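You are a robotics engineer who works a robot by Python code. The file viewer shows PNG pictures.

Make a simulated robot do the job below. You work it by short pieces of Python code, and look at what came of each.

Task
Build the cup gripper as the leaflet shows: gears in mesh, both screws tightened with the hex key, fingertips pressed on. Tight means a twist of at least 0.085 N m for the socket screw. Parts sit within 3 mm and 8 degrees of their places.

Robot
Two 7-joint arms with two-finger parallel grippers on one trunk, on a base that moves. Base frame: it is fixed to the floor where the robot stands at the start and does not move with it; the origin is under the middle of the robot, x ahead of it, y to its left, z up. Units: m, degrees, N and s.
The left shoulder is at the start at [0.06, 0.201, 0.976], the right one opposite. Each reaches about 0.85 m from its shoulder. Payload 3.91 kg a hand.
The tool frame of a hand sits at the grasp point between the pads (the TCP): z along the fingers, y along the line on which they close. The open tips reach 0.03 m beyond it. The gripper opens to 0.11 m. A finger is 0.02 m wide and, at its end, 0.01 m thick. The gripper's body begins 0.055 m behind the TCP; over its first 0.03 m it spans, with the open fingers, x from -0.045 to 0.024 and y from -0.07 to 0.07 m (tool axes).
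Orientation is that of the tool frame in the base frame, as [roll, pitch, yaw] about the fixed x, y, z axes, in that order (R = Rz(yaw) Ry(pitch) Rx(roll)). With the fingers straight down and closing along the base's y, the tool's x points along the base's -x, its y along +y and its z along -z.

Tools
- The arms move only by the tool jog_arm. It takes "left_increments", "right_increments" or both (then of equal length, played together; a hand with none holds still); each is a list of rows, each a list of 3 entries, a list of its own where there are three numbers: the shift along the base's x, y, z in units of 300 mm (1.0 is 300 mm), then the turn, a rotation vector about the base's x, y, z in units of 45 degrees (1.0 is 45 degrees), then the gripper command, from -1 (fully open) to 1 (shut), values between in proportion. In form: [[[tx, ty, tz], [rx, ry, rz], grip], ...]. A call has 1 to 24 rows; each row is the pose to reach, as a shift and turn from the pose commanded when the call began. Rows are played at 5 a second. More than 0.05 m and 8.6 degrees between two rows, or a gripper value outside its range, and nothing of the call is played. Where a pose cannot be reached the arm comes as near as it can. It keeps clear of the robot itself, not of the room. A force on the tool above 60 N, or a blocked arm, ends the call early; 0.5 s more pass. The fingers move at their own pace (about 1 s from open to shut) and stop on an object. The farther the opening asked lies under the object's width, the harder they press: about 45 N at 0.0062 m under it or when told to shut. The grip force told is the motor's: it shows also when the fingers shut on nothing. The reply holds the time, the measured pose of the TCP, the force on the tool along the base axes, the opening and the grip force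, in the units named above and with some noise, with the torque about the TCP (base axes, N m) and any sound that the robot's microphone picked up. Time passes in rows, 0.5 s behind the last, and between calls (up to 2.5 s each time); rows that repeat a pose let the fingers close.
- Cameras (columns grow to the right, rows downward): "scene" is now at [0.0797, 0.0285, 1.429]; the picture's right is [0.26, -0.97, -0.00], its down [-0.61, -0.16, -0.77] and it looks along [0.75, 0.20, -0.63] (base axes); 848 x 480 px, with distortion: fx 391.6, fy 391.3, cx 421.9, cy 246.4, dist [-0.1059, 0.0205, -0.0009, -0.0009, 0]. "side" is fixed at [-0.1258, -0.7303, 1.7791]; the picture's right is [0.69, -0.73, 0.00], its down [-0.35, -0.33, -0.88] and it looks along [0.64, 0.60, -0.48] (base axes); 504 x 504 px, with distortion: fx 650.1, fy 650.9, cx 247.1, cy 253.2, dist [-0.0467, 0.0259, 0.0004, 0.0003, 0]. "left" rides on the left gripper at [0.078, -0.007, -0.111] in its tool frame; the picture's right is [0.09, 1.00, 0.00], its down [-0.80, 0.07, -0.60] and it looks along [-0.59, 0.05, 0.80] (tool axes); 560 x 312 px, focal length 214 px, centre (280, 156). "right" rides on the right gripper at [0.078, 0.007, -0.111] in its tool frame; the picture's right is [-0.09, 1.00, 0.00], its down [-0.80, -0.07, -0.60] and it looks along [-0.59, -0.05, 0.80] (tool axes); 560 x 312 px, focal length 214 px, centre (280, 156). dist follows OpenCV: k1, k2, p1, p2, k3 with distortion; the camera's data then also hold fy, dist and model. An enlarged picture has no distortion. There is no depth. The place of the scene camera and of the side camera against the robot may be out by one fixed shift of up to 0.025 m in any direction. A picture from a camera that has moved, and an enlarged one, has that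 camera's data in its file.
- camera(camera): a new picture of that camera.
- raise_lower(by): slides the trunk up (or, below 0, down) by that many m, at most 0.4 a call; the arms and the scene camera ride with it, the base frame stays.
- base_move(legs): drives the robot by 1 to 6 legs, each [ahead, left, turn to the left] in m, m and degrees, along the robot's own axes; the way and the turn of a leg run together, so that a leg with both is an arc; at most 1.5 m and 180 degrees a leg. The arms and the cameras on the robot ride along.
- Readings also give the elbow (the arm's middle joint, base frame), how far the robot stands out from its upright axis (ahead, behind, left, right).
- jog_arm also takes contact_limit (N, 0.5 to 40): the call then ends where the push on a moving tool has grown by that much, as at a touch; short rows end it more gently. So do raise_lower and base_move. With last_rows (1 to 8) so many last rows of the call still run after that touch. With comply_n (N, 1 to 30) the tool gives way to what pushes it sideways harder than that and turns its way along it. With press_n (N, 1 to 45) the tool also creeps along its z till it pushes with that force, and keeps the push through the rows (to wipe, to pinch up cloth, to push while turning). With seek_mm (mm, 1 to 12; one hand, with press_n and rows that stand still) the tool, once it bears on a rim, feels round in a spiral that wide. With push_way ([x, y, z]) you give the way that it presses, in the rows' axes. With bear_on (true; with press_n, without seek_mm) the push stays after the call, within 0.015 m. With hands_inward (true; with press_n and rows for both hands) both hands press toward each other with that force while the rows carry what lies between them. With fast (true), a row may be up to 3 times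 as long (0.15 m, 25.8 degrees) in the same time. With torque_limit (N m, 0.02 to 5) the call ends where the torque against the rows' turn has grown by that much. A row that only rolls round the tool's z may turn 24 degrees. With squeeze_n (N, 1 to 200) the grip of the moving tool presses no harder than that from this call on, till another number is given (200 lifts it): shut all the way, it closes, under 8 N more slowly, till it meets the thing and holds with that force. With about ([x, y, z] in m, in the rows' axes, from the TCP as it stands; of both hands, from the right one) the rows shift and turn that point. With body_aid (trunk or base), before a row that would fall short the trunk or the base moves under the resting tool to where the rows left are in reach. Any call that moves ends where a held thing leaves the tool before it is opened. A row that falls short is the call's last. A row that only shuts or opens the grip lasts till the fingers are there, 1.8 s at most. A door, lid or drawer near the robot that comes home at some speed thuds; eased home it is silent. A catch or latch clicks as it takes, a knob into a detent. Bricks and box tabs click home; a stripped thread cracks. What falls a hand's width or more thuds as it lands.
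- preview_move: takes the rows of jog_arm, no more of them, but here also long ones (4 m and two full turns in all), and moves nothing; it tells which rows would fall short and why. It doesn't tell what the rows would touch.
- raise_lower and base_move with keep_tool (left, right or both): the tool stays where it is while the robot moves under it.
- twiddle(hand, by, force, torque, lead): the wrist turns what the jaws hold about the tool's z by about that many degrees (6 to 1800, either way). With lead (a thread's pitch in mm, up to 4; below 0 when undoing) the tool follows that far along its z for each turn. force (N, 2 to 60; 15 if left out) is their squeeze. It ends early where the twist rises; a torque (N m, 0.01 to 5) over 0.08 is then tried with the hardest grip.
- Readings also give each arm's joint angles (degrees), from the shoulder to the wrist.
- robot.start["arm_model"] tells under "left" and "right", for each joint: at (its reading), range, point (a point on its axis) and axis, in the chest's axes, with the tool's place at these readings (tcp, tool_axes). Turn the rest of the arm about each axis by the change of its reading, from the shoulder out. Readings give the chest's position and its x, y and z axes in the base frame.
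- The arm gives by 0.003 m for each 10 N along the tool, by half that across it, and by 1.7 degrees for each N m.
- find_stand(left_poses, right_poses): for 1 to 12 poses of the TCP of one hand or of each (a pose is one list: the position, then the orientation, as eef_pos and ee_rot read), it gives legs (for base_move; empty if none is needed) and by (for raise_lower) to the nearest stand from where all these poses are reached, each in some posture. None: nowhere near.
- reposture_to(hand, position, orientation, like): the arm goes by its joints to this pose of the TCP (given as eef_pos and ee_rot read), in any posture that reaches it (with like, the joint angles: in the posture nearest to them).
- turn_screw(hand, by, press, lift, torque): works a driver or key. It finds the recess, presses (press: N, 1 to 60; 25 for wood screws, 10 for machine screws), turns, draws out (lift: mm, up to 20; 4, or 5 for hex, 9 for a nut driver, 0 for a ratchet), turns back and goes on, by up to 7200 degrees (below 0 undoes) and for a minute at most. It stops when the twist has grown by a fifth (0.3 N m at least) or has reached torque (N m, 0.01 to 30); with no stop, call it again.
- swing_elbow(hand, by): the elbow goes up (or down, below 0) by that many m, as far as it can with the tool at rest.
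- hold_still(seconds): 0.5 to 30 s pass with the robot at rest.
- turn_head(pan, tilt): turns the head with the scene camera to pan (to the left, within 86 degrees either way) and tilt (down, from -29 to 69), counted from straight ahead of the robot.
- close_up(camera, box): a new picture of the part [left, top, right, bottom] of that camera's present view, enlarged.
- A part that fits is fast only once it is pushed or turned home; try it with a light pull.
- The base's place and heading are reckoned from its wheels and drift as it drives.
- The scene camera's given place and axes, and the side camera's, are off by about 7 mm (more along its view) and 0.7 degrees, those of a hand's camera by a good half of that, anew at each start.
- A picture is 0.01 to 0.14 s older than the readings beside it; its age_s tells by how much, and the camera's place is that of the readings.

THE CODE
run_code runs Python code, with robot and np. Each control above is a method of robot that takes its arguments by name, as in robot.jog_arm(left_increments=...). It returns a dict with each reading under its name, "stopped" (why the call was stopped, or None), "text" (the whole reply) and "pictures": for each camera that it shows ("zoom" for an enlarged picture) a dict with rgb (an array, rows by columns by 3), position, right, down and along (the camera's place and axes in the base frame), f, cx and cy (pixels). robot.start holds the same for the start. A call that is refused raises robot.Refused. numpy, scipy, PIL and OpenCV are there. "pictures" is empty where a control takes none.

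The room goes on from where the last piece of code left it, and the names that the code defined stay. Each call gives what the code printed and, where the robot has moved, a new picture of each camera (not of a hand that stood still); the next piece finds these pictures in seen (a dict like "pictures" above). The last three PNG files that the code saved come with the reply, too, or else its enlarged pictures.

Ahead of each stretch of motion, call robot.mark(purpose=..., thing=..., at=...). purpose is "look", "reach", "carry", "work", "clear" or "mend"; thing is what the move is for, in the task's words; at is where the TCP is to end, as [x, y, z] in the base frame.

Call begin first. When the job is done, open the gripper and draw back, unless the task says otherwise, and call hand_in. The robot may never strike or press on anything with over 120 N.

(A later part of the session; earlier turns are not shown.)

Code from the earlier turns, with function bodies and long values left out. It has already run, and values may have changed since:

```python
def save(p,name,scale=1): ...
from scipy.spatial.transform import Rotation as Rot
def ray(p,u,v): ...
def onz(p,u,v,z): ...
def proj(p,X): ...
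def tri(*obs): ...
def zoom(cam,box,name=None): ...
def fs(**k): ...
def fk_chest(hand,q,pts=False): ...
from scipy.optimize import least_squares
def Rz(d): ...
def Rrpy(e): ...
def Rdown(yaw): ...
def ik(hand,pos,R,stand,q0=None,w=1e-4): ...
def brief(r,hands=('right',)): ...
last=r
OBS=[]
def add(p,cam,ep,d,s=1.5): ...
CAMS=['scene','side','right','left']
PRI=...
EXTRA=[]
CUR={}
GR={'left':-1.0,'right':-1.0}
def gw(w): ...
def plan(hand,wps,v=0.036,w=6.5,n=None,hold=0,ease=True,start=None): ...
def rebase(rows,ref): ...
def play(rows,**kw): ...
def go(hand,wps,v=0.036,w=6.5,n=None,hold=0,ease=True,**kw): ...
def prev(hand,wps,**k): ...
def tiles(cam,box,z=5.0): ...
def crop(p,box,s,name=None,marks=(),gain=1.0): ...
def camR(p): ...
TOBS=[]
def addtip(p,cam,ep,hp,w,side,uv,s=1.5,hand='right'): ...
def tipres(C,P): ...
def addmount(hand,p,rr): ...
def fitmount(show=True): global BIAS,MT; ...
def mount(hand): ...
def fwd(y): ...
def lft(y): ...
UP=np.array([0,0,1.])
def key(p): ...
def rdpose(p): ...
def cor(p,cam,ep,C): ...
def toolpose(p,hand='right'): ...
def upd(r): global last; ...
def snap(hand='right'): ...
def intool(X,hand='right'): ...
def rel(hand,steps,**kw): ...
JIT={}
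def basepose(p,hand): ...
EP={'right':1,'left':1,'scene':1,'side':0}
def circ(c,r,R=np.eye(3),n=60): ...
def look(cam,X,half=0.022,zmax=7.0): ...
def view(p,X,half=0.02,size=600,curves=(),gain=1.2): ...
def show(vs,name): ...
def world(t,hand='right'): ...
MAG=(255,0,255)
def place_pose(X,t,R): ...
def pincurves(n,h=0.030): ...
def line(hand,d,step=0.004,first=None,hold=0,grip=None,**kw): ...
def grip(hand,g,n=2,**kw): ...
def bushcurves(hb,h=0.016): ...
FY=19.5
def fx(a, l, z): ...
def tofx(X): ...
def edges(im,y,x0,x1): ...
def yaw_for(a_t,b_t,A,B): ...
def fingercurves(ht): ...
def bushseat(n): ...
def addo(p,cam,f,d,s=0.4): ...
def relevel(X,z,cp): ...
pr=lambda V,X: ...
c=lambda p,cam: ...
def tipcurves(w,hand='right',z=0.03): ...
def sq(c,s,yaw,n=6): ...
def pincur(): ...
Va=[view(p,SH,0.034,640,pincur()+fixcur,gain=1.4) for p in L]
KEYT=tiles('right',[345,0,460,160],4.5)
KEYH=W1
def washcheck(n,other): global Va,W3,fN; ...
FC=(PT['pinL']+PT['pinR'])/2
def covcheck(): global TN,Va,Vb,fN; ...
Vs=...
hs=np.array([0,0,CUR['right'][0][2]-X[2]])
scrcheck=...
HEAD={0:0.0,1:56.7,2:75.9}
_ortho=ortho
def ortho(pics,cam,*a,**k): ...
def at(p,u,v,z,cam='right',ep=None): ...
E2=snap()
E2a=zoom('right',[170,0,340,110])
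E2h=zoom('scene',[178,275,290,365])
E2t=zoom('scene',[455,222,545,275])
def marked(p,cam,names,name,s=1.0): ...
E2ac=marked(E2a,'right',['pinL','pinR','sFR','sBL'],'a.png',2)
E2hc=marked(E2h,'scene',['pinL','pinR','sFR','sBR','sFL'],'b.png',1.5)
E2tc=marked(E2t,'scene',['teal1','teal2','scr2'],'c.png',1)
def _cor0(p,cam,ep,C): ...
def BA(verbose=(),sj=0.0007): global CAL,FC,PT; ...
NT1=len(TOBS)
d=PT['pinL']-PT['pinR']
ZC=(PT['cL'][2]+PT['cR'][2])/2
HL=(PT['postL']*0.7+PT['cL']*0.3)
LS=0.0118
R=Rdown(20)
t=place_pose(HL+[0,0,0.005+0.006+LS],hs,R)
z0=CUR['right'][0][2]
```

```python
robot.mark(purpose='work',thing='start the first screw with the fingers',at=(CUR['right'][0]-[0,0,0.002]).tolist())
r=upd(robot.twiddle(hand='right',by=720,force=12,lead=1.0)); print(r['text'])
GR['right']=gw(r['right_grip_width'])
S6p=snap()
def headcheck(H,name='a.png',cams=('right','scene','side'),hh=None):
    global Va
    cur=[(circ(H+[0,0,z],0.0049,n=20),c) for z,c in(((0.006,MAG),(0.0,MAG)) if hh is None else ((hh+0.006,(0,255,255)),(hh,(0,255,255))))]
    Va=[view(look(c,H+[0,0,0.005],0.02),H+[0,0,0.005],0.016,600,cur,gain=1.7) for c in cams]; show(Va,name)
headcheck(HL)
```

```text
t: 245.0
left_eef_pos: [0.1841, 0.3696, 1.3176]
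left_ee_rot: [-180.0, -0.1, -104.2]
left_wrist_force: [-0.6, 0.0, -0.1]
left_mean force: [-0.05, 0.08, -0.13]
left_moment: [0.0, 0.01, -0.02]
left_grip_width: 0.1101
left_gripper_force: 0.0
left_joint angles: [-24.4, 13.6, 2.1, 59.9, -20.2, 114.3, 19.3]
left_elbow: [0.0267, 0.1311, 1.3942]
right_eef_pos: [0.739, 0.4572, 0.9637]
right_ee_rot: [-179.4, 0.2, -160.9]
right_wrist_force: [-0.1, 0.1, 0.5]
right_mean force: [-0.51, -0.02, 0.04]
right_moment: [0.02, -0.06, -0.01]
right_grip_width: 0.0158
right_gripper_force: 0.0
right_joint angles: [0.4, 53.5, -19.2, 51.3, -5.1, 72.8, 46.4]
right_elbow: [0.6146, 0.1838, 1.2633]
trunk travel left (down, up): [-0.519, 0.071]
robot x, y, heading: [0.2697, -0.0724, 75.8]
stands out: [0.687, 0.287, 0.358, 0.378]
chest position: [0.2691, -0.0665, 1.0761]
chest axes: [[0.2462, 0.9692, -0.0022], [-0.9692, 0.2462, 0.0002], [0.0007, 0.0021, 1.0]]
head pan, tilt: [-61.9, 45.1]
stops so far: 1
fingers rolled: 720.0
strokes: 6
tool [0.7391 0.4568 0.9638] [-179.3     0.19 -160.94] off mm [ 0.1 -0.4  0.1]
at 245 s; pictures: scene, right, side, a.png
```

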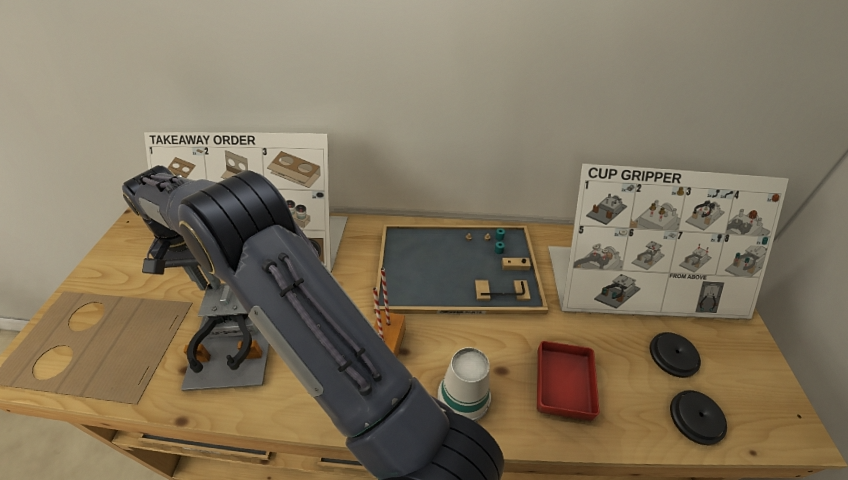

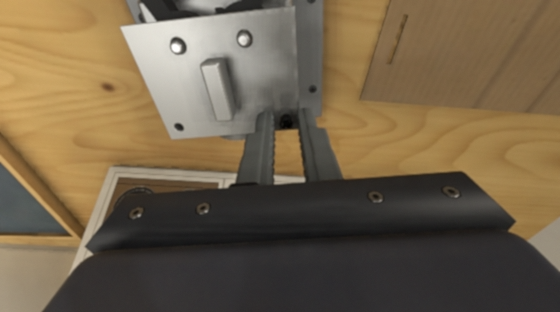

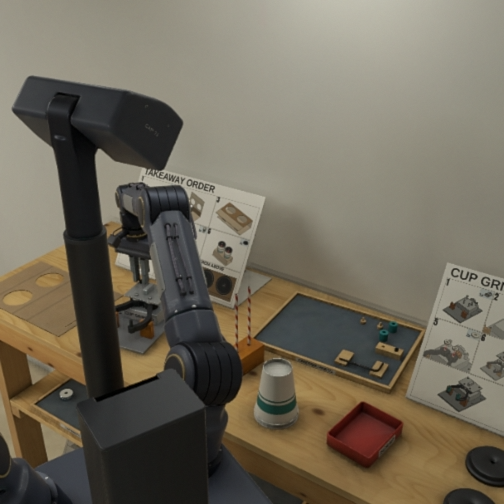

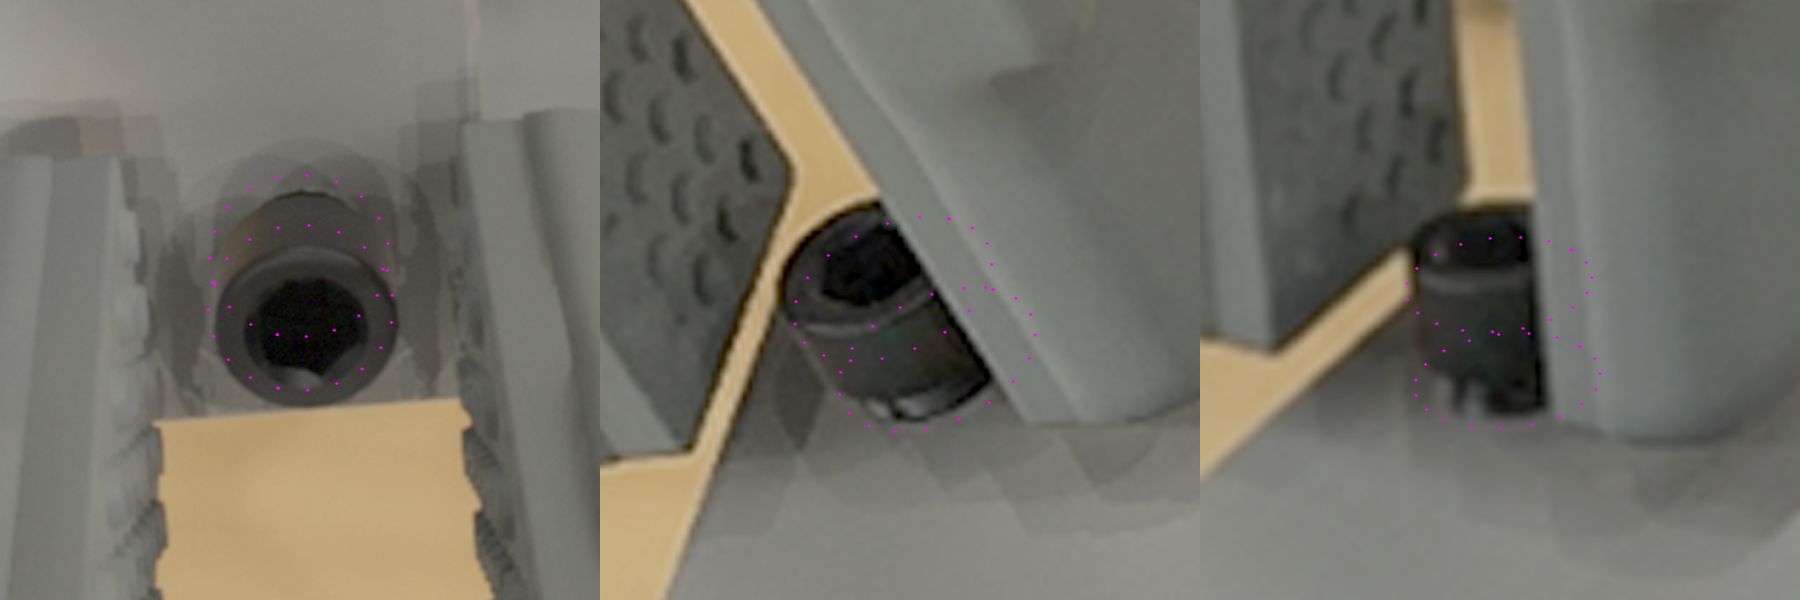

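```python
p0=CUR['right'][0].copy()
robot.mark(purpose='clear',thing='first screw',at=(p0+[0,0,0.03]).tolist())
r=rel('right',[([0,0,z],None,None) for z in (0.004,0.014,0.03)])
yS=15.0; X=PT['scr2']; t=X+[0,0,0.039]
robot.mark(purpose='reach',thing='second screw',at=(t-[0,0,0.014]).tolist())
wp=[([0.775,0.38,1.05],Rdown(19),None),([0.86,0.18,1.085],Rdown(17),gw(0.019)),([0.96,-0.04,1.03],Rdown(yS),None),(t+[-0.005,0.012,0.04],Rdown(yS),None),(t,Rdown(yS),None)]
r=go('right',wp,hold=1)
S1p=snap(); Pa=look('right',X,0.03)
im,fP=ortho([Pa],'right',X,X[2],(0.06,0.05),14000,yaw=yS,name='a.png',marks=[X,CUR['right'][0]],circles=[(X,0.005)],gain=1.5)
KT2=tiles('right',[240,0,380,60],5.5)
headcheck(HL,'b.png',('scene','side'))
```

```text
>> right joints allow a turn about the tool's z of: [140.0, -230.0]
t=246.2 stopped=None
 right pos [0.7388 0.4572 0.9931] rot [-179.4, 0.3, -160.8] F [0.7, 0.2, 0.3] M [-0.03, 0.02, -0.01] w 0.0158 gf 0.0
   q [-0.6, 51.7, -19.4, 49.4, -5.3, 76.7, 46.5]
  >> right joints allow a turn about the tool's z of: [230.0, -150.0]
  >> right joints allow a turn about the tool's z of: [230.0, -150.0]
t=252.6 stopped=None
 right pos [ 0.9976 -0.1477  0.9284] rot [179.9, -0.1, -164.9] F [0.5, 0.2, -0.2] M [-0.01, 0.03, 0.01] w 0.0191 gf 0.0
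   q [65.9, 32.7, -31.7, 70.7, 19.2, 61.3, -36.3]
tool [ 0.9982 -0.1484  0.9288] [ 179.8    -0.11 -164.89] off mm [ 0.6 -0.7  0.4]
at 253 s; pictures: scene, right, side, a.png, b.png
```

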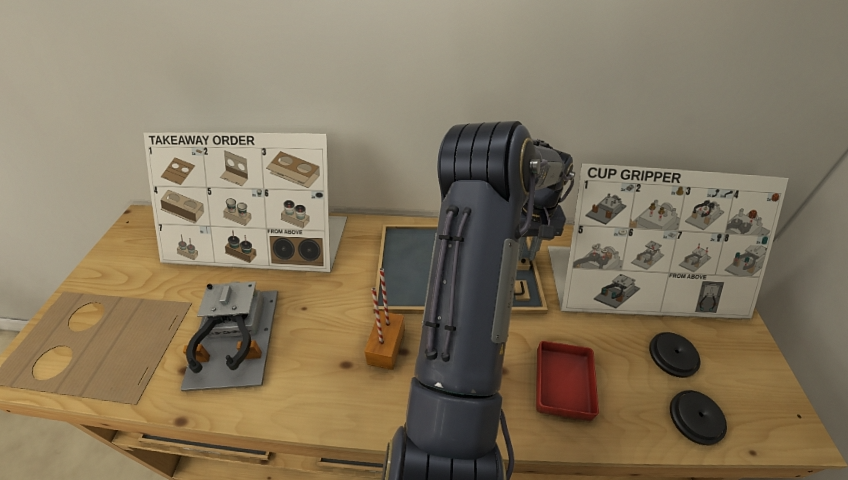

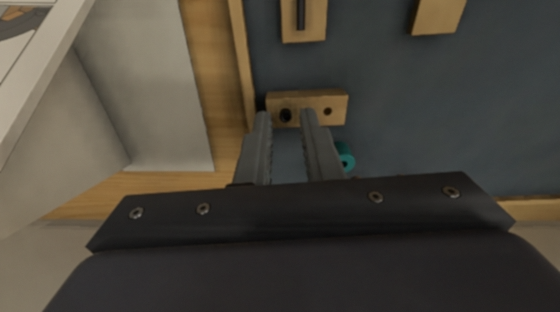

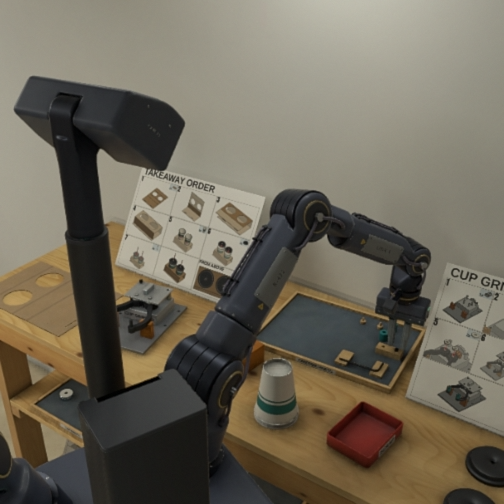

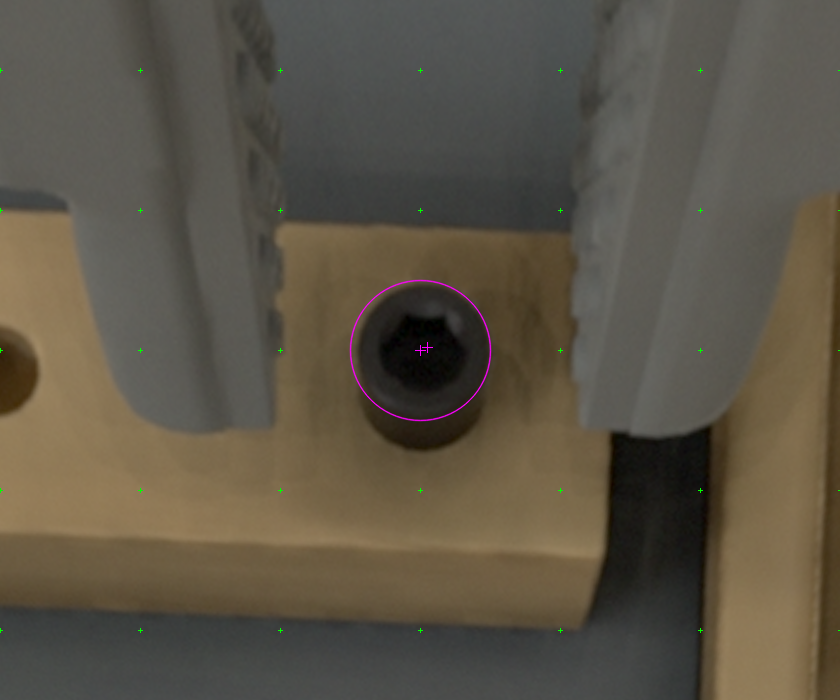

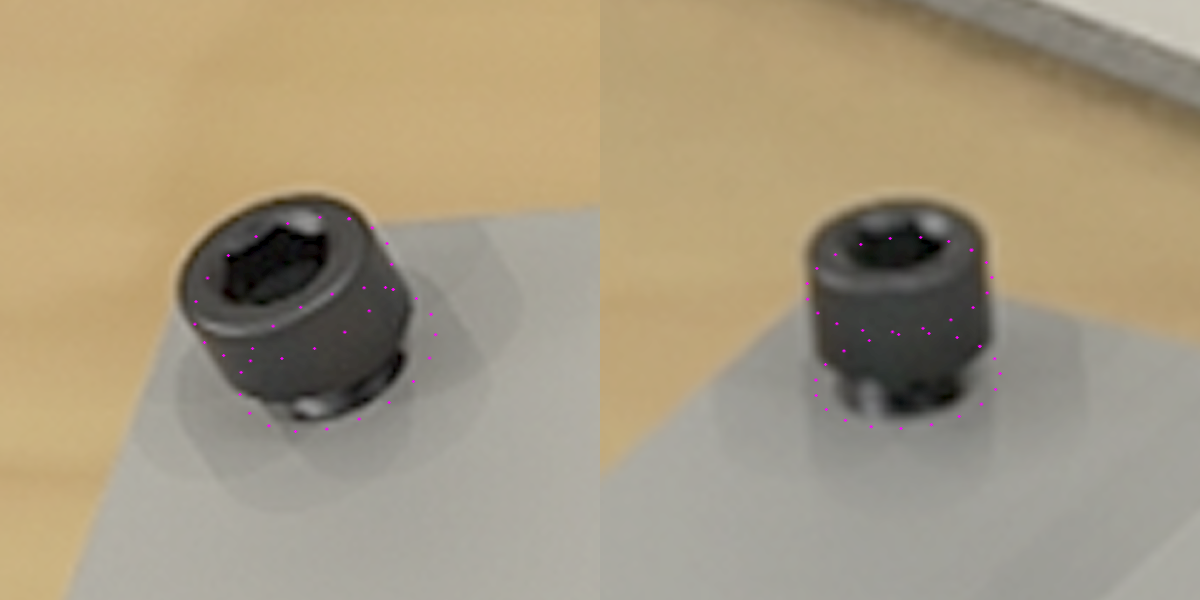

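```python
addo(Pa,'right',fP,dict(scr2=(423,351)),1.5)
Xw=fP(423,351); d=Xw-CUR['right'][0]; d[2]=0
dz=X[2]-0.005+0.03-CUR['right'][0][2]
r=line('right',[0,0,dz],0.003,first=d,contact_limit=3,hold=1)
r=grip('right',1,squeeze_n=20)
S3p=snap(); Pa=look('right',X,0.02)
im,fP=ortho([Pa],'right',X,X[2],(0.04,0.04),15000,yaw=yS,name='c.png',marks=[CUR['right'][0]],gain=1.5)
hs=np.array([0,0,CUR['right'][0][2]-X[2]]); print(hs)
R=Rdown(20); HR=(PT['postR']*0.5+PT['cR']*0.5); HR[2]=ZC; t=place_pose(HR+[0,0,0.006+0.006+LS],hs,R)
robot.mark(purpose='carry',thing='second screw into the right post',at=(t-[0,0,0.014]).tolist())
if 0.008<r['right_grip_width']<0.0105:
    r=line('right',[0,0,0.022],0.0055,contact_limit=6)
    wp=[([0.96,-0.04,1.03],Rdown(17),None),([0.86,0.18,1.085],Rdown(18),None),([0.79,0.32,1.06],R,None),(t+[0.002,-0.004,0.03],R,None),(t,R,None)]
    r=go('right',wp,hold=1)
    S4p=snap(); scrcheck(HR,LS-0.0015)
```

```text
>> right joints allow a turn about the tool's z of: [230.0, -150.0]
t=254.0 stopped=None
 right pos [ 0.9978 -0.1483  0.9173] rot [179.9, -0.1, -164.9] F [-0.1, 0.3, -0.9] M [0.0, -0.03, -0.03] w 0.0191 gf 0.2
   q [66.3, 33.8, -31.3, 71.1, 19.7, 59.8, -36.6]
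  >> right joints allow a turn about the tool's z of: [230.0, -150.0]
t=256.1 stopped=None
 right pos [ 0.9976 -0.1473  0.9165] rot [179.8, -0.5, -164.9] F [-0.3, -0.4, 1.5] M [0.01, 0.0, 0.0] w 0.0090 gf 29.3
   q [66.2, 33.9, -31.4, 71.1, 19.5, 60.0, -36.4]
tool [ 0.9975 -0.1475  0.9169] [ 179.93   -0.38 -164.96] off mm [-0.1 -0.2  0.4]
[0.     0.     0.0263]
  >> right joints allow a turn about the tool's z of: [230.0, -150.0]
t=257.5 stopped=None
 right pos [ 0.9987 -0.1475  0.9377] rot [179.9, -0.5, -164.9] F [0.1, -0.2, -0.7] M [0.01, 0.01, 0.01] w 0.0090 gf 29.2
   q [65.6, 31.9, -31.9, 70.4, 18.5, 62.5, -35.7]
  >> right joints allow a turn about the tool's z of: [160.0, -230.0]
  >> right joints allow a turn about the tool's z of: [160.0, -230.0]
t=263.8 stopped=None
 right pos [0.7637 0.3804 0.9793] rot [-180.0, 0.1, -160.4] F [0.0, -0.3, 0.0] M [0.02, 0.0, 0.04] w 0.0090 gf 29.2
   q [2.8, 40.5, -19.2, 69.2, -7.6, 65.9, 41.8]
tool [0.764  0.3804 0.9798] [-179.99    0.18 -160.3 ] off mm [0.3 0.  0.5]
tip err mm [-1.0776 -0.0113  7.9864]
at 264 s; pictures: scene, right, side, c.png, a.png
```

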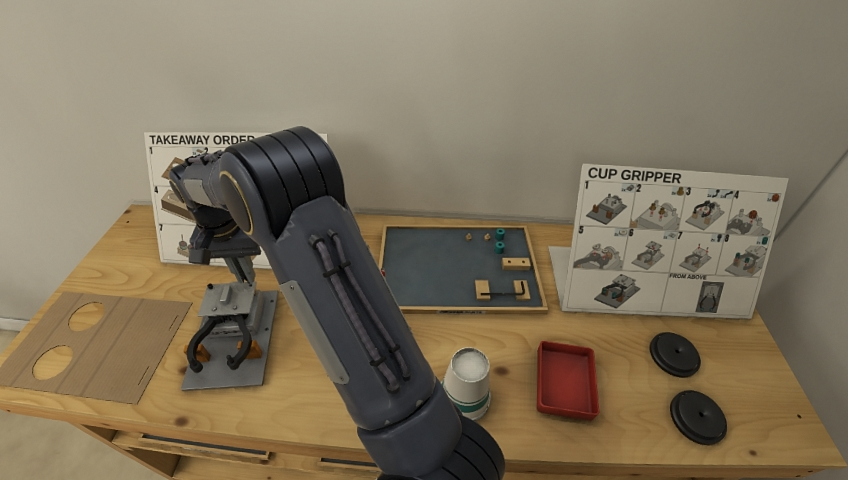

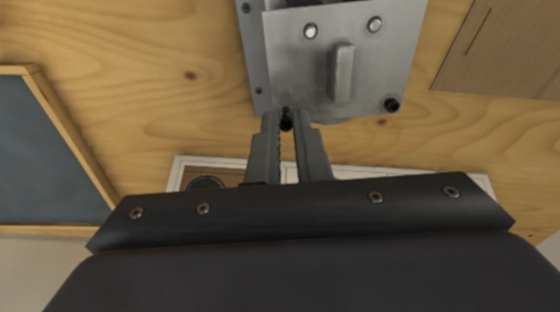

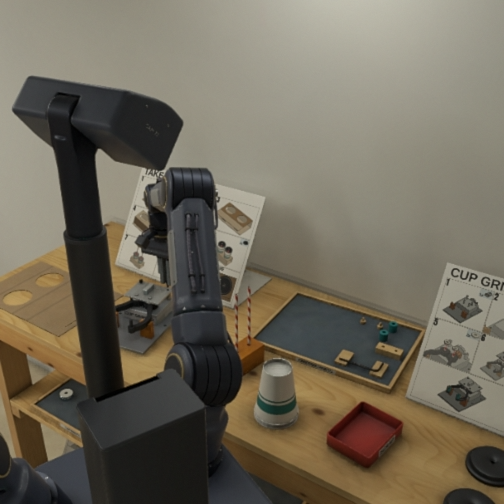

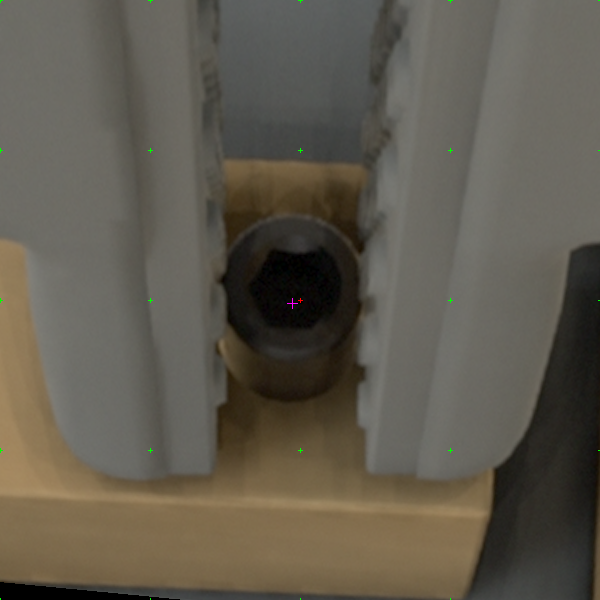

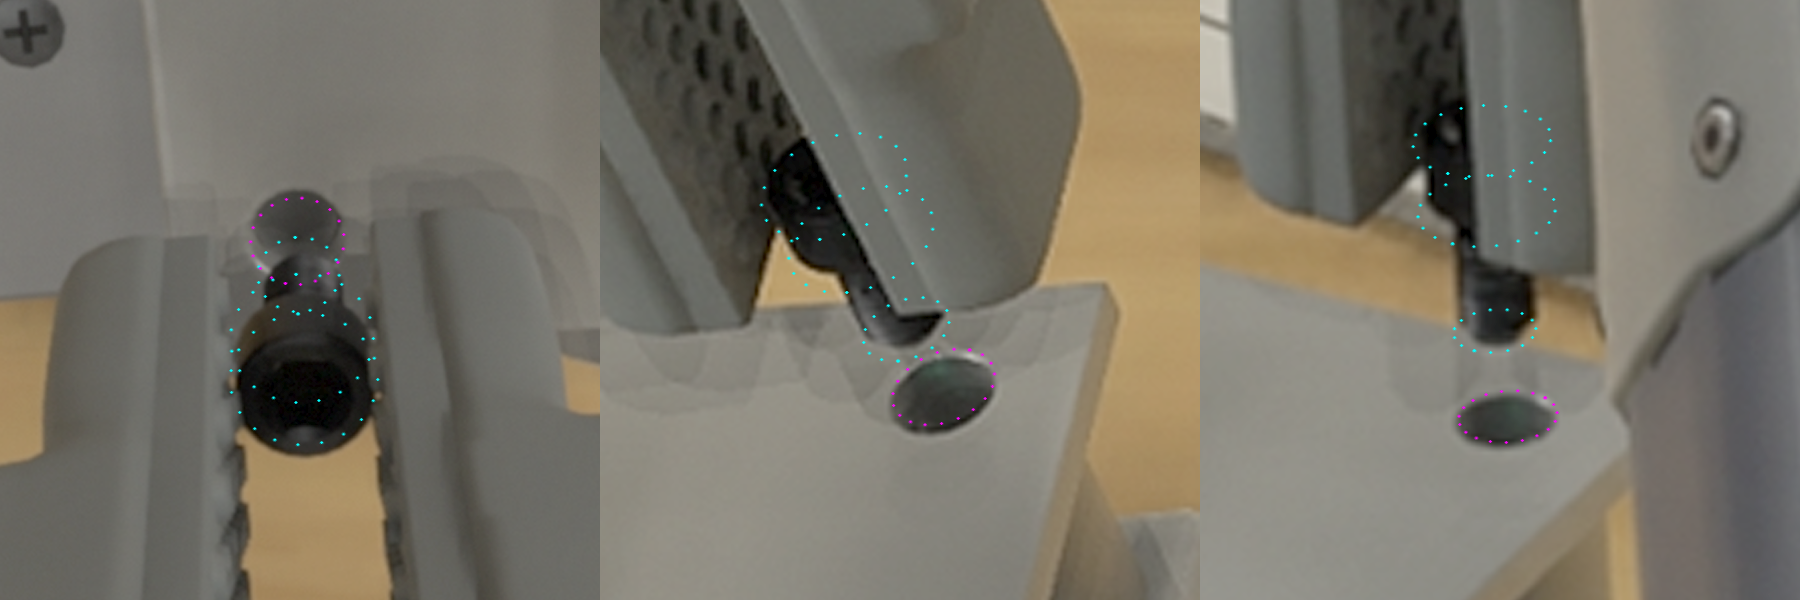

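```python
hs=hs+[-0.001,0,0]
z0=CUR['right'][0][2]
r=line('right',[0,0,-0.018],0.002,first=-0.0001*fwd(FY),contact_limit=3)
print('went down mm',(z0-CUR['right'][0][2])*1000)
S5p=snap(); scrcheck(HR,LS)
```

```text
>> right joints allow a turn about the tool's z of: [160.0, -240.0] | stopped in row 9 (right hand): the force on the tool changed by as much as was asked; the commanded pose now lies on the row's line, as far along as the tool got
t=266.2 stopped=stopped in row 9 (right hand): the force on the tool changed by as much as was asked; the commanded pose now lies on the row's line, as far along as the tool got
 right pos [0.7657 0.3818 0.9667] rot [-180.0, 0.2, -160.4] F [0.9, 0.3, -0.7] M [0.03, -0.04, 0.0] w 0.0090 gf 29.5
   q [3.3, 41.5, -19.1, 70.1, -7.4, 63.8, 41.7]
went down mm 12.599999999999945
tool [0.7649 0.3812 0.9664] [-179.95    0.1  -160.25] off mm [-0.8 -0.6 -0.3]
tip err mm [ 0.949  0.393 -6.916]
at 266 s; pictures: scene, right, side, a.png
```

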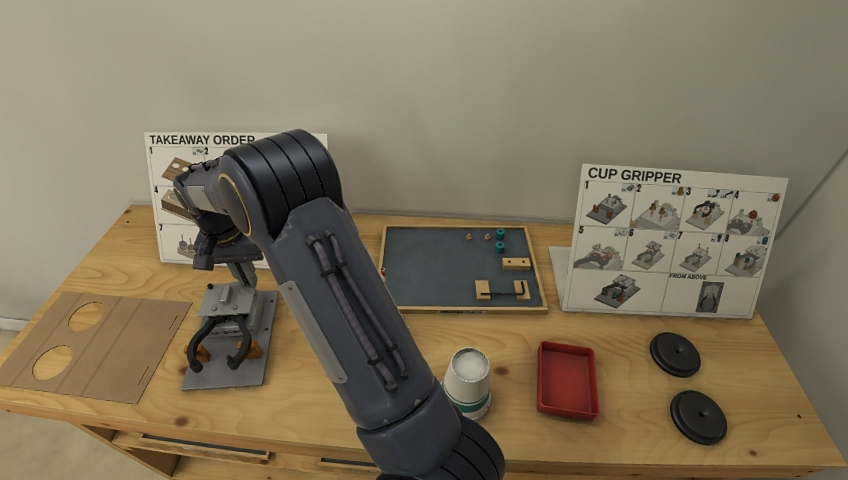

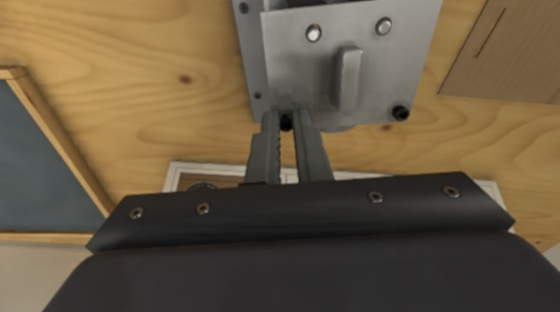

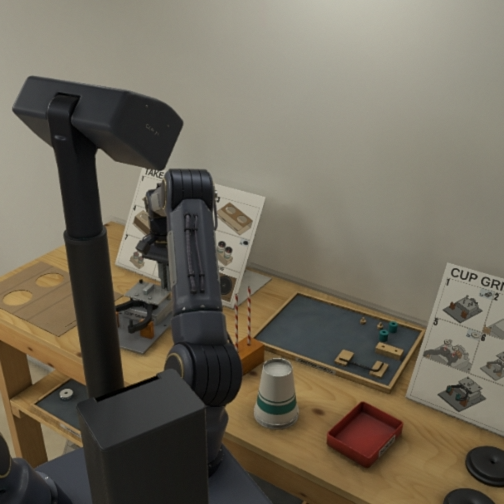

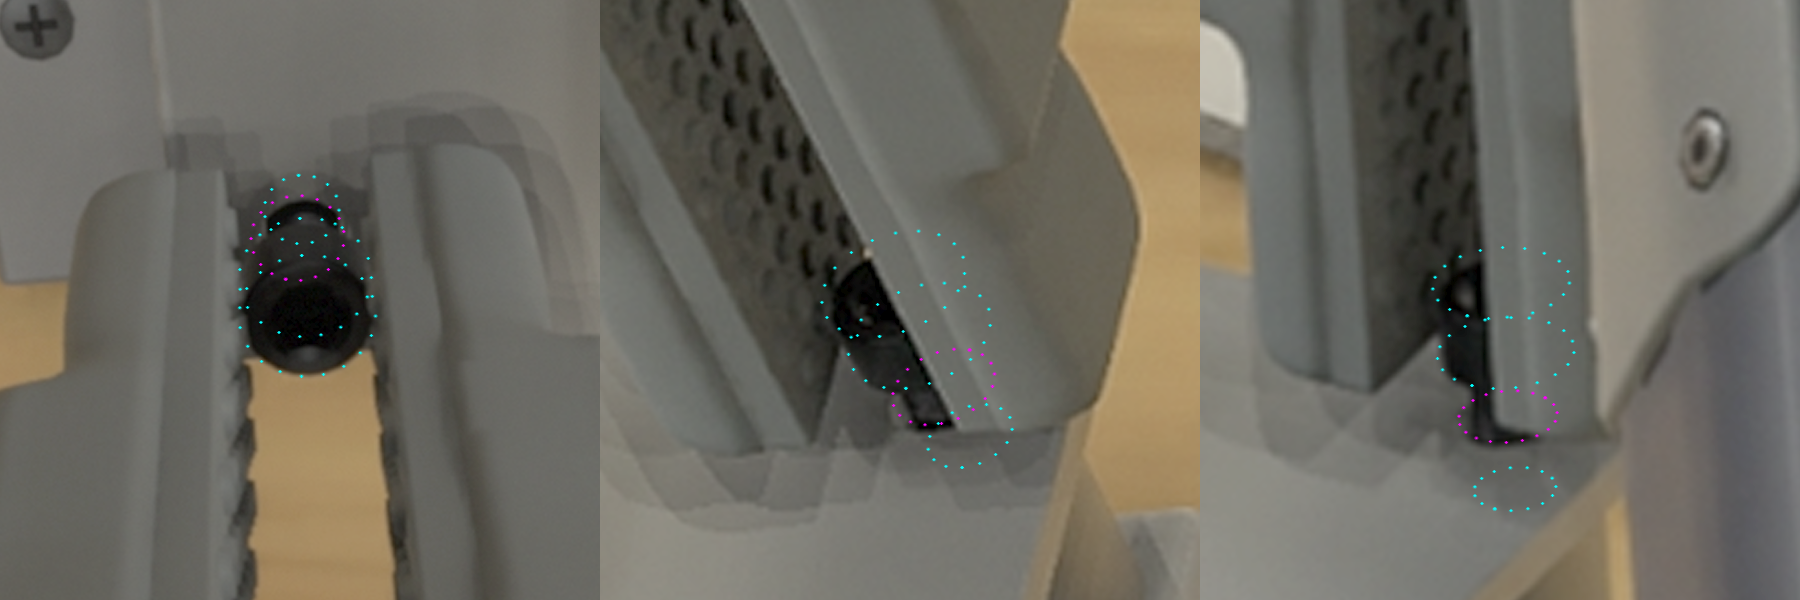

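```python
robot.mark(purpose='work',thing='start the second screw with the fingers',at=(CUR['right'][0]-[0,0,0.002]).tolist())
f0=0.0008*fwd(20)+[0,0,-0.0012]
r=rel('right',[([0,0,0],None,gw(0.014)),(f0,None,None)])
S6p=snap(); headcheck(HR,'b.png',hh=0.004)
r=upd(robot.twiddle(hand='right',by=720,force=12,lead=1.0)); brief(r); print(r['text'].split('stops so far')[1])
GR['right']=gw(r['right_grip_width'])
S6p=snap(); headcheck(HR)
```

```text
>> right joints allow a turn about the tool's z of: [160.0, -240.0]
t=267.5 stopped=None
 right pos [0.7648 0.3802 0.9647] rot [-179.9, 0.1, -160.4] F [-0.4, -0.8, -0.4] M [0.02, 0.0, 0.01] w 0.0139 gf 0.0
   q [3.4, 41.7, -19.1, 70.0, -7.4, 63.8, 41.7]
tool [0.7653 0.3807 0.965 ] [ 179.99    0.12 -160.31] off mm [0.5 0.5 0.3]
t=311.9 stopped=None
 right pos [0.7651 0.3813 0.9631] rot [-179.8, 0.0, -160.6] F [0.1, -0.1, 0.2] M [0.0, -0.01, -0.02] w 0.0174 gf 0.1
   q [2.5, 42.2, -20.9, 69.7, -5.9, 64.1, 41.1]
: 1
fingers rolled: 720.0
strokes: 6
tool [0.7649 0.3803 0.963 ] [-179.63   -0.19 -160.66] off mm [-0.2 -1.  -0.1]
at 312 s; pictures: scene, right, side, b.png, a.png
```

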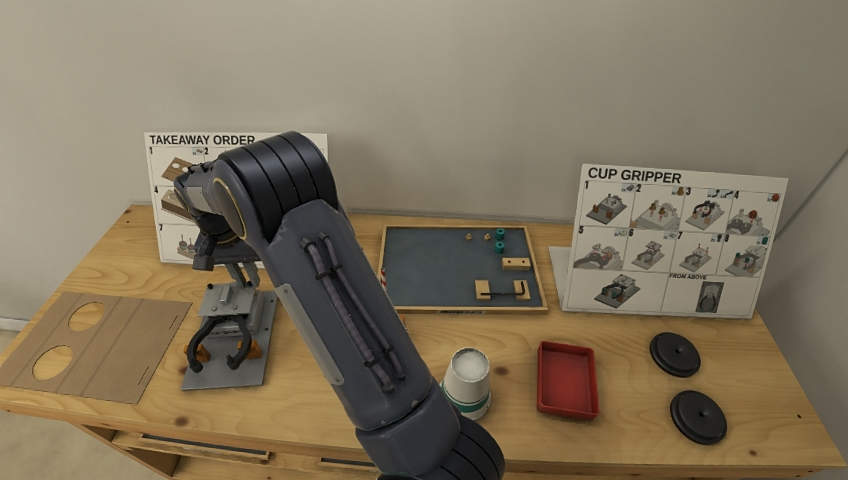

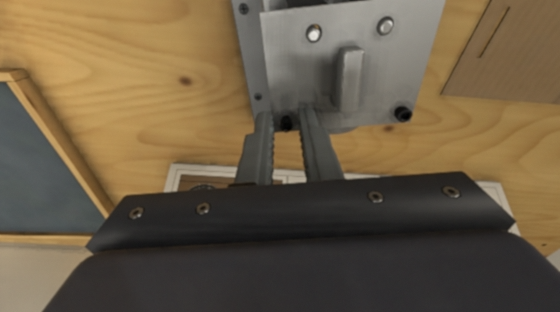

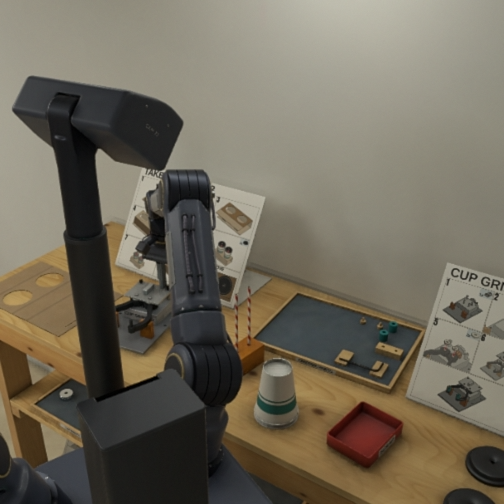

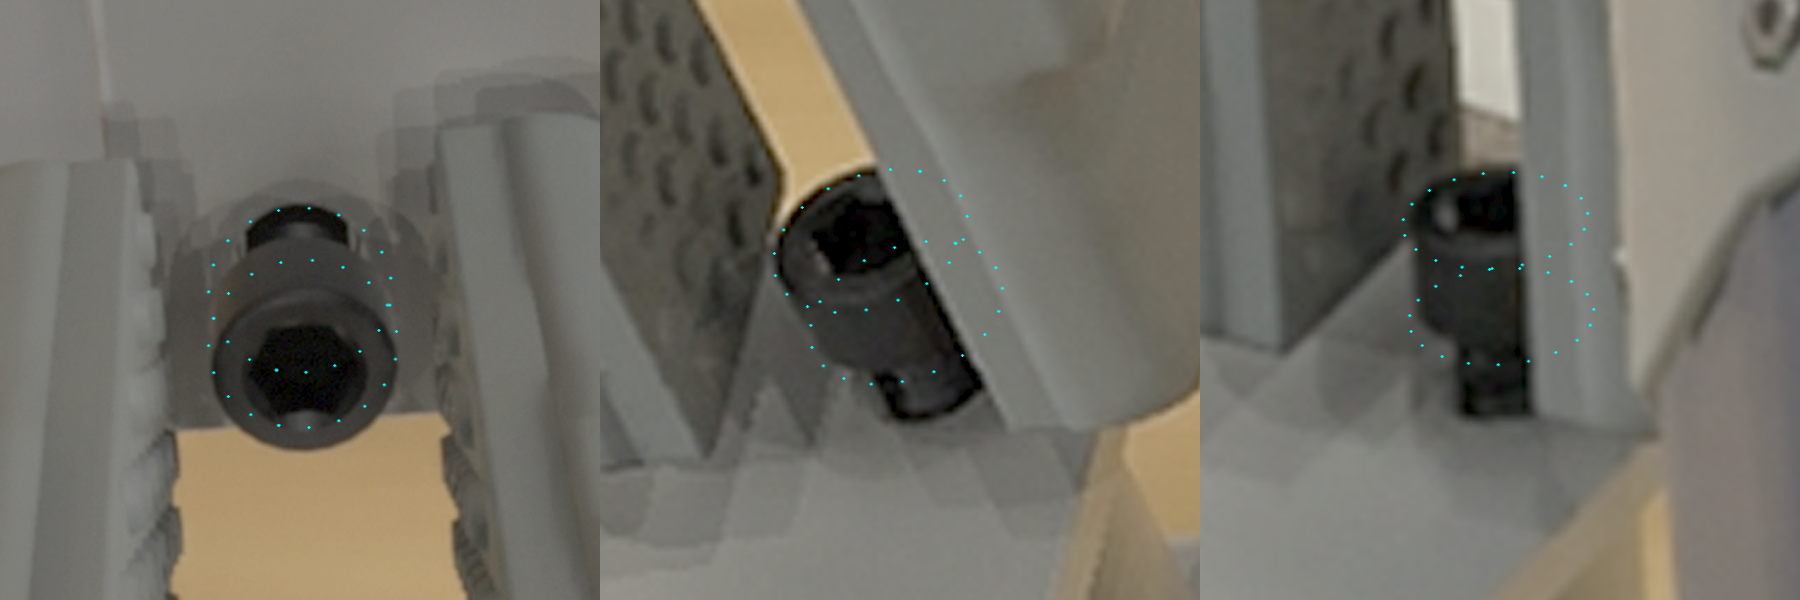

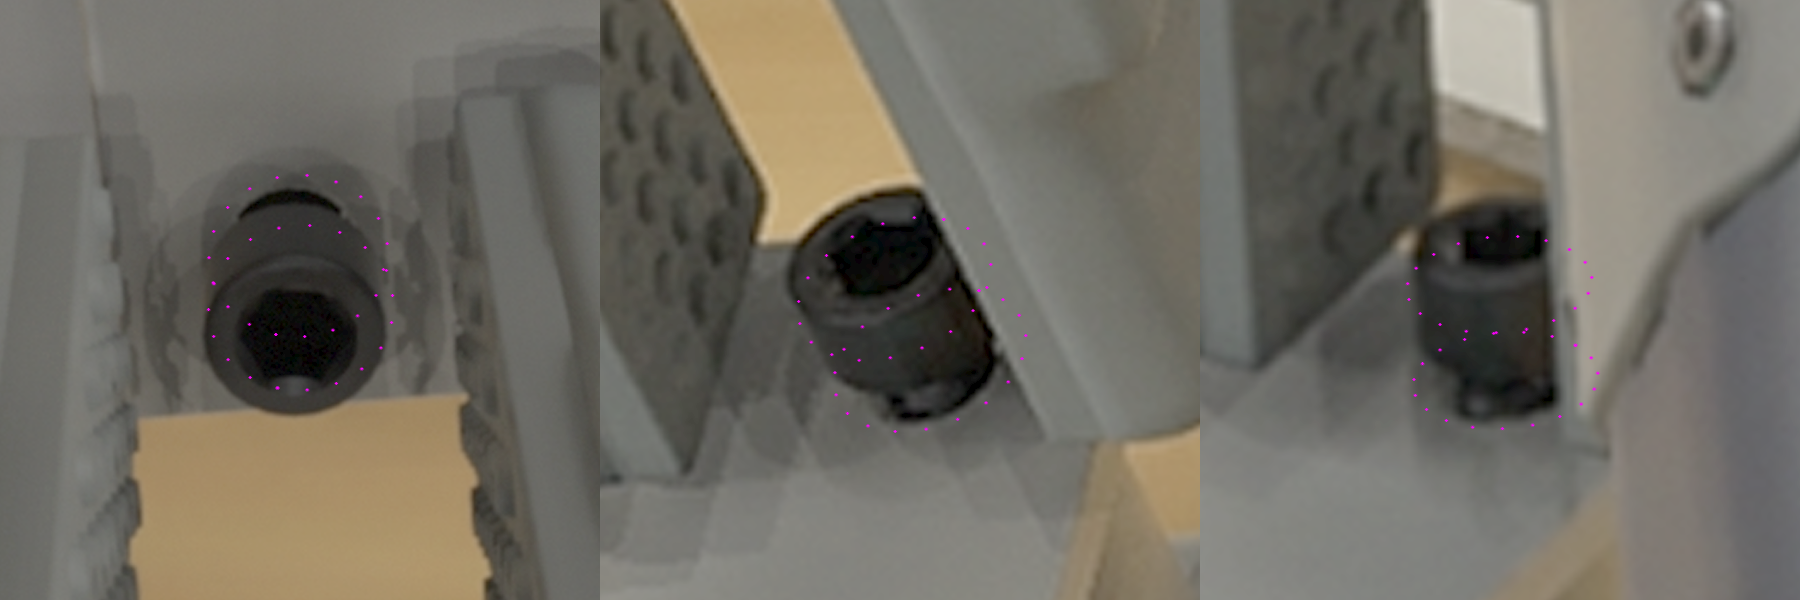

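```python
Kh=zoom('scene',[468,272,538,308],'a.png'); Ks=zoom('side',[328,335,392,385],'b.png')
ortho(KEYT,'right',(0.915,-0.115),0.8815,(0.16,0.08),8000,yaw=13,name='c.png',gain=2.0,ep=1)
```

```text
at 312 s; pictures: a.png, b.png, c.png
```

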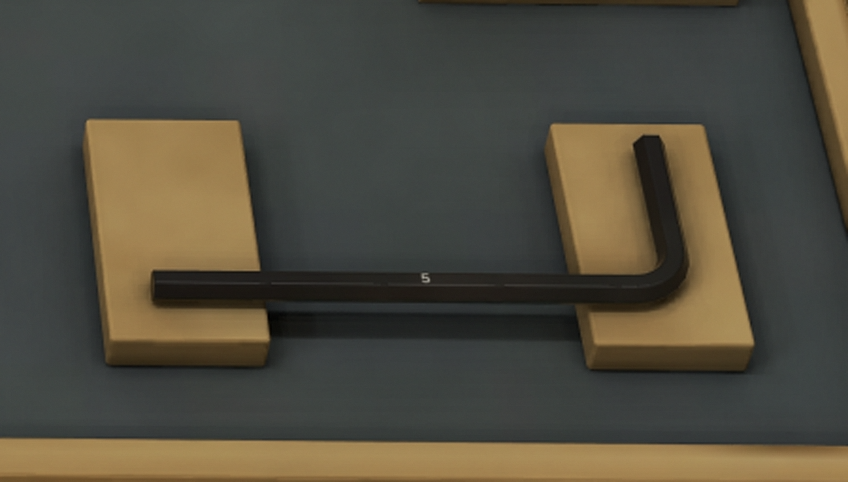

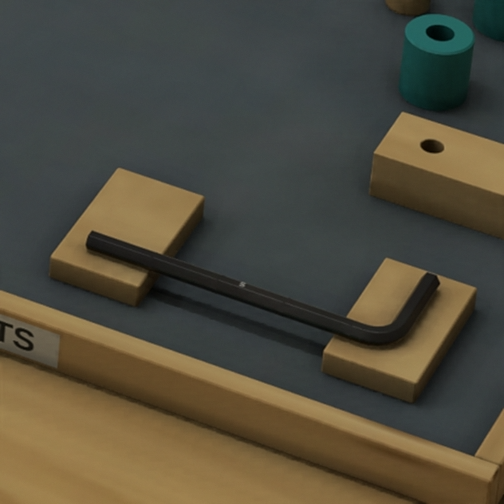

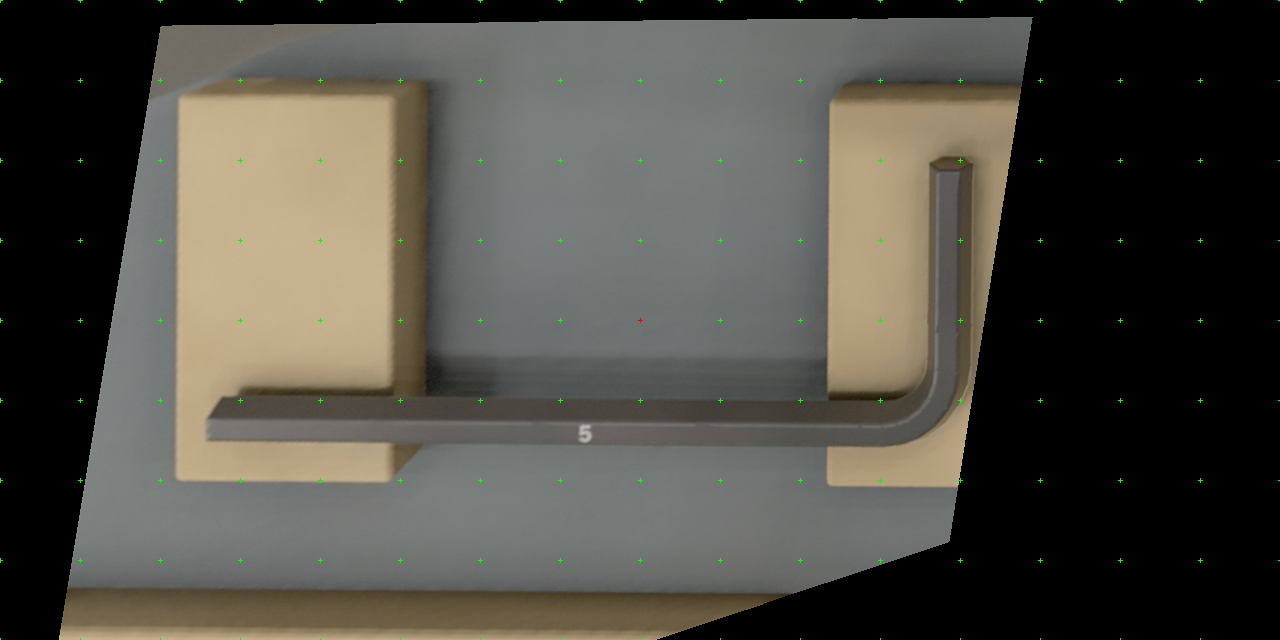

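```python
_,fK=ortho(KEYT,'right',(0.915,-0.115),0.8815,(0.16,0.08),8000,yaw=13,ep=1)
ck=cor(KEYH,'right',1,CAL); ch=cor(Kh,'scene',2,CAL); cs=cor(Ks,'side',0,CAL)
K5,res=tri((ck,*proj(ck,fK(585,434))),(ch,425.5,278),(cs,242,284)); print('label',K5,res)
print('block corner',tri((ck,*proj(ck,fK(391,481))),(ch,268,341),(cs,136,286)))
zk=K5[2]
ktip=relevel(fK(207,430),zk,ck['position']); kb=relevel(fK(860,436),zk,ck['position']); ks=relevel(fK(949,171),zk,ck['position'])
u=(ktip-kb)/np.linalg.norm(ktip-kb); print('tip',ktip,'heading',np.degrees(np.arctan2(u[1],u[0])),'long',(ktip-ks)@u,'short',np.linalg.norm((ks-ktip)-((ks-ktip)@u)*u),'label d',(ktip-K5)@u)
STAND=(0.2691,-0.0665,75.8,1.0761)
PHI=30.0; G=np.array([0.59,0.32,1.04]); zL=fwd(PHI)
RL1=np.array([fwd(PHI-90),-UP,zL]).T; RL2=np.array([UP,fwd(PHI-90),zL]).T; print(np.linalg.det(RL1),np.linalg.det(RL2))
q=np.array(last['left_joint angles'])
for n,p,R in [('pre',G-0.08*zL,RL1),('grasp',G-0.018*zL,RL1),('rolled',G-0.018*zL,RL2)]:
    q,e,P=ik('left',p,R,STAND,q); print(n,np.round(q),round(e,4),'elbow',P[3].round(2),'wrist',P[5].round(2))
q=np.array(last['right_joint angles'])
for n,p,y in [('pick',ktip-0.062*u+[0,0,0.02],-77),('hand',G+0.037*fwd(PHI-90)+[0,0,0.02],PHI-90),('axial',G+[0,0,0.053],PHI)]:
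    q,e,P=ik('right',p,Rdown(y),STAND,q); print(n,np.round(q),round(e,4),'elbow',P[3].round(2),'wrist',P[5].round(2))
prev('left',[(G-0.08*zL,RL1,gw(0.03))],w=7.5)
```

```text
label [ 0.9001 -0.1119  0.8823] [0.0002, 0.0001, 0.0002]
block corner (array([ 0.8845, -0.0869,  0.8766]), [0.0001, 0.0001, 0.0002])
tip [ 0.89   -0.0658  0.8823] heading 102.47356048535492 long 0.09195003574061675 short 0.03304662641689471 label d 0.047193625434907634
1.0 1.0
pre [-20.  57.  26. 127.  -3. -75.  53.] 0.0 elbow [0.18 0.29 1.28] wrist [0.34 0.18 1.04]
grasp [-22.  61.  26. 114.  -3. -66.  53.] 0.0 elbow [0.2  0.29 1.27] wrist [0.4  0.21 1.04]
rolled [  4.  84.  59. 114.  -6. -63. 103.] 0.0 elbow [0.14 0.37 1.1 ] wrist [0.4  0.21 1.04]
pick [ 51.  25. -44.  97.  24.  46.  49.] 0.0 elbow [ 0.71 -0.02  1.32] wrist [ 0.9  -0.13  1.11]
hand [-25.  16. -25. 101. -15.  65. 143.] 0.0 elbow [0.57 0.01 1.39] wrist [0.61 0.29 1.27]
axial [-18.  19. -11.  92. -17.  73.  58.] 0.0 elbow [0.58 0.02 1.39] wrist [0.59 0.32 1.3 ]
17 rows
every row is in reach
at 312 s; pictures: scene, side
```

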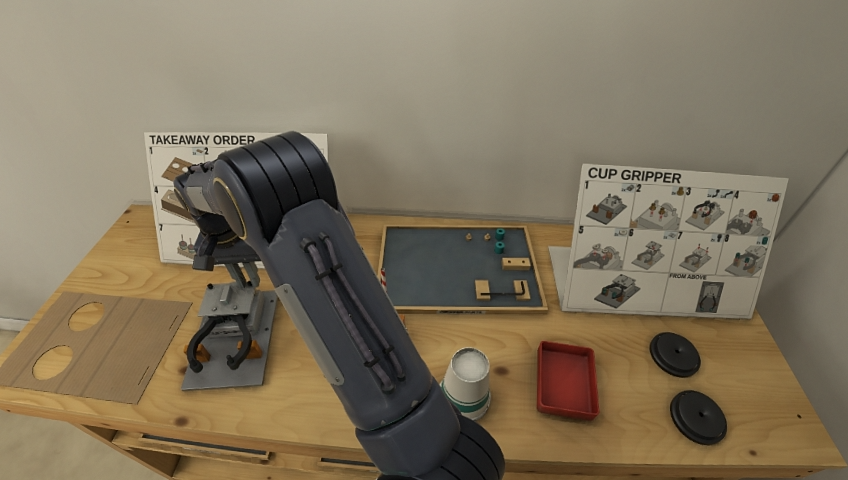

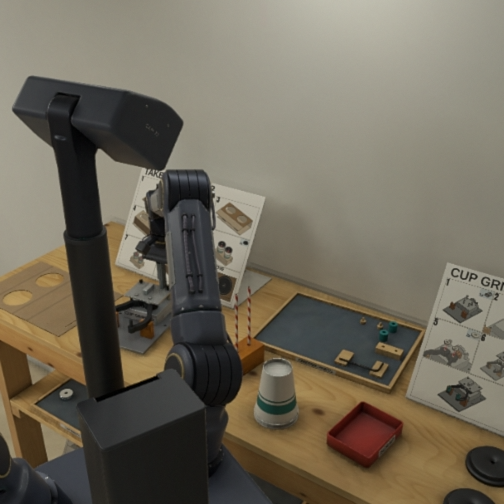

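```python
p0=CUR['right'][0].copy()
robot.mark(purpose='clear',thing='second screw',at=(p0+[0,0,0.03]).tolist())
r=rel('right',[([0,0,z],None,None) for z in (0.004,0.014,0.03)])
yK=102.5-180; DG=0.062; X=ktip-DG*u; X[2]=0.8795; t=X+[0,0,0.044]
robot.mark(purpose='reach',thing='hex key',at=(t-[0,0,0.022]).tolist())
wp=[([0.79,0.32,1.05],Rdown(8),None),([0.865,0.18,1.085],Rdown(-20),None),([0.895,-0.03,1.04],Rdown(-60),None),(t+[0,0.012,0.04],Rdown(yK+3),None),(t,Rdown(yK),None)]
r=go('right',wp,w=7.5,hold=1)
Q1=snap(); TK=tiles('right',[190,0,400,180],4.5)
im,fK=ortho(TK,'right',ktip-0.05*u,0.882,(0.08,0.13),8000,yaw=yK,name='a.png',gain=2.0,marks=[ktip,X,CUR['right'][0],K5])
headcheck(HR,'b.png',('scene','side'))
```

```text
>> right joints allow a turn about the tool's z of: [160.0, -230.0]
t=312.9 stopped=None
 right pos [0.7648 0.382  0.9938] rot [-179.8, 0.0, -160.6] F [-0.1, 0.3, 0.7] M [0.01, 0.03, 0.0] w 0.0174 gf 0.1
   q [1.4, 40.2, -21.1, 67.7, -6.2, 68.2, 41.2]
  >> right joints allow a turn about the tool's z of: [150.0, -250.0]
t=317.6 stopped=None
 right pos [ 0.9052 -0.1258  0.9216] rot [179.9, 0.0, 102.2] F [-0.6, 0.5, 0.6] M [-0.01, 0.01, 0.0] w 0.0174 gf 0.0
   q [47.5, 23.4, -47.9, 96.2, 23.0, 49.0, 51.2]
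tool [ 0.9046 -0.1257  0.922 ] [179.94   0.   102.27] off mm [-0.6  0.1  0.4]
at 318 s; pictures: scene, right, side, a.png, b.png
```

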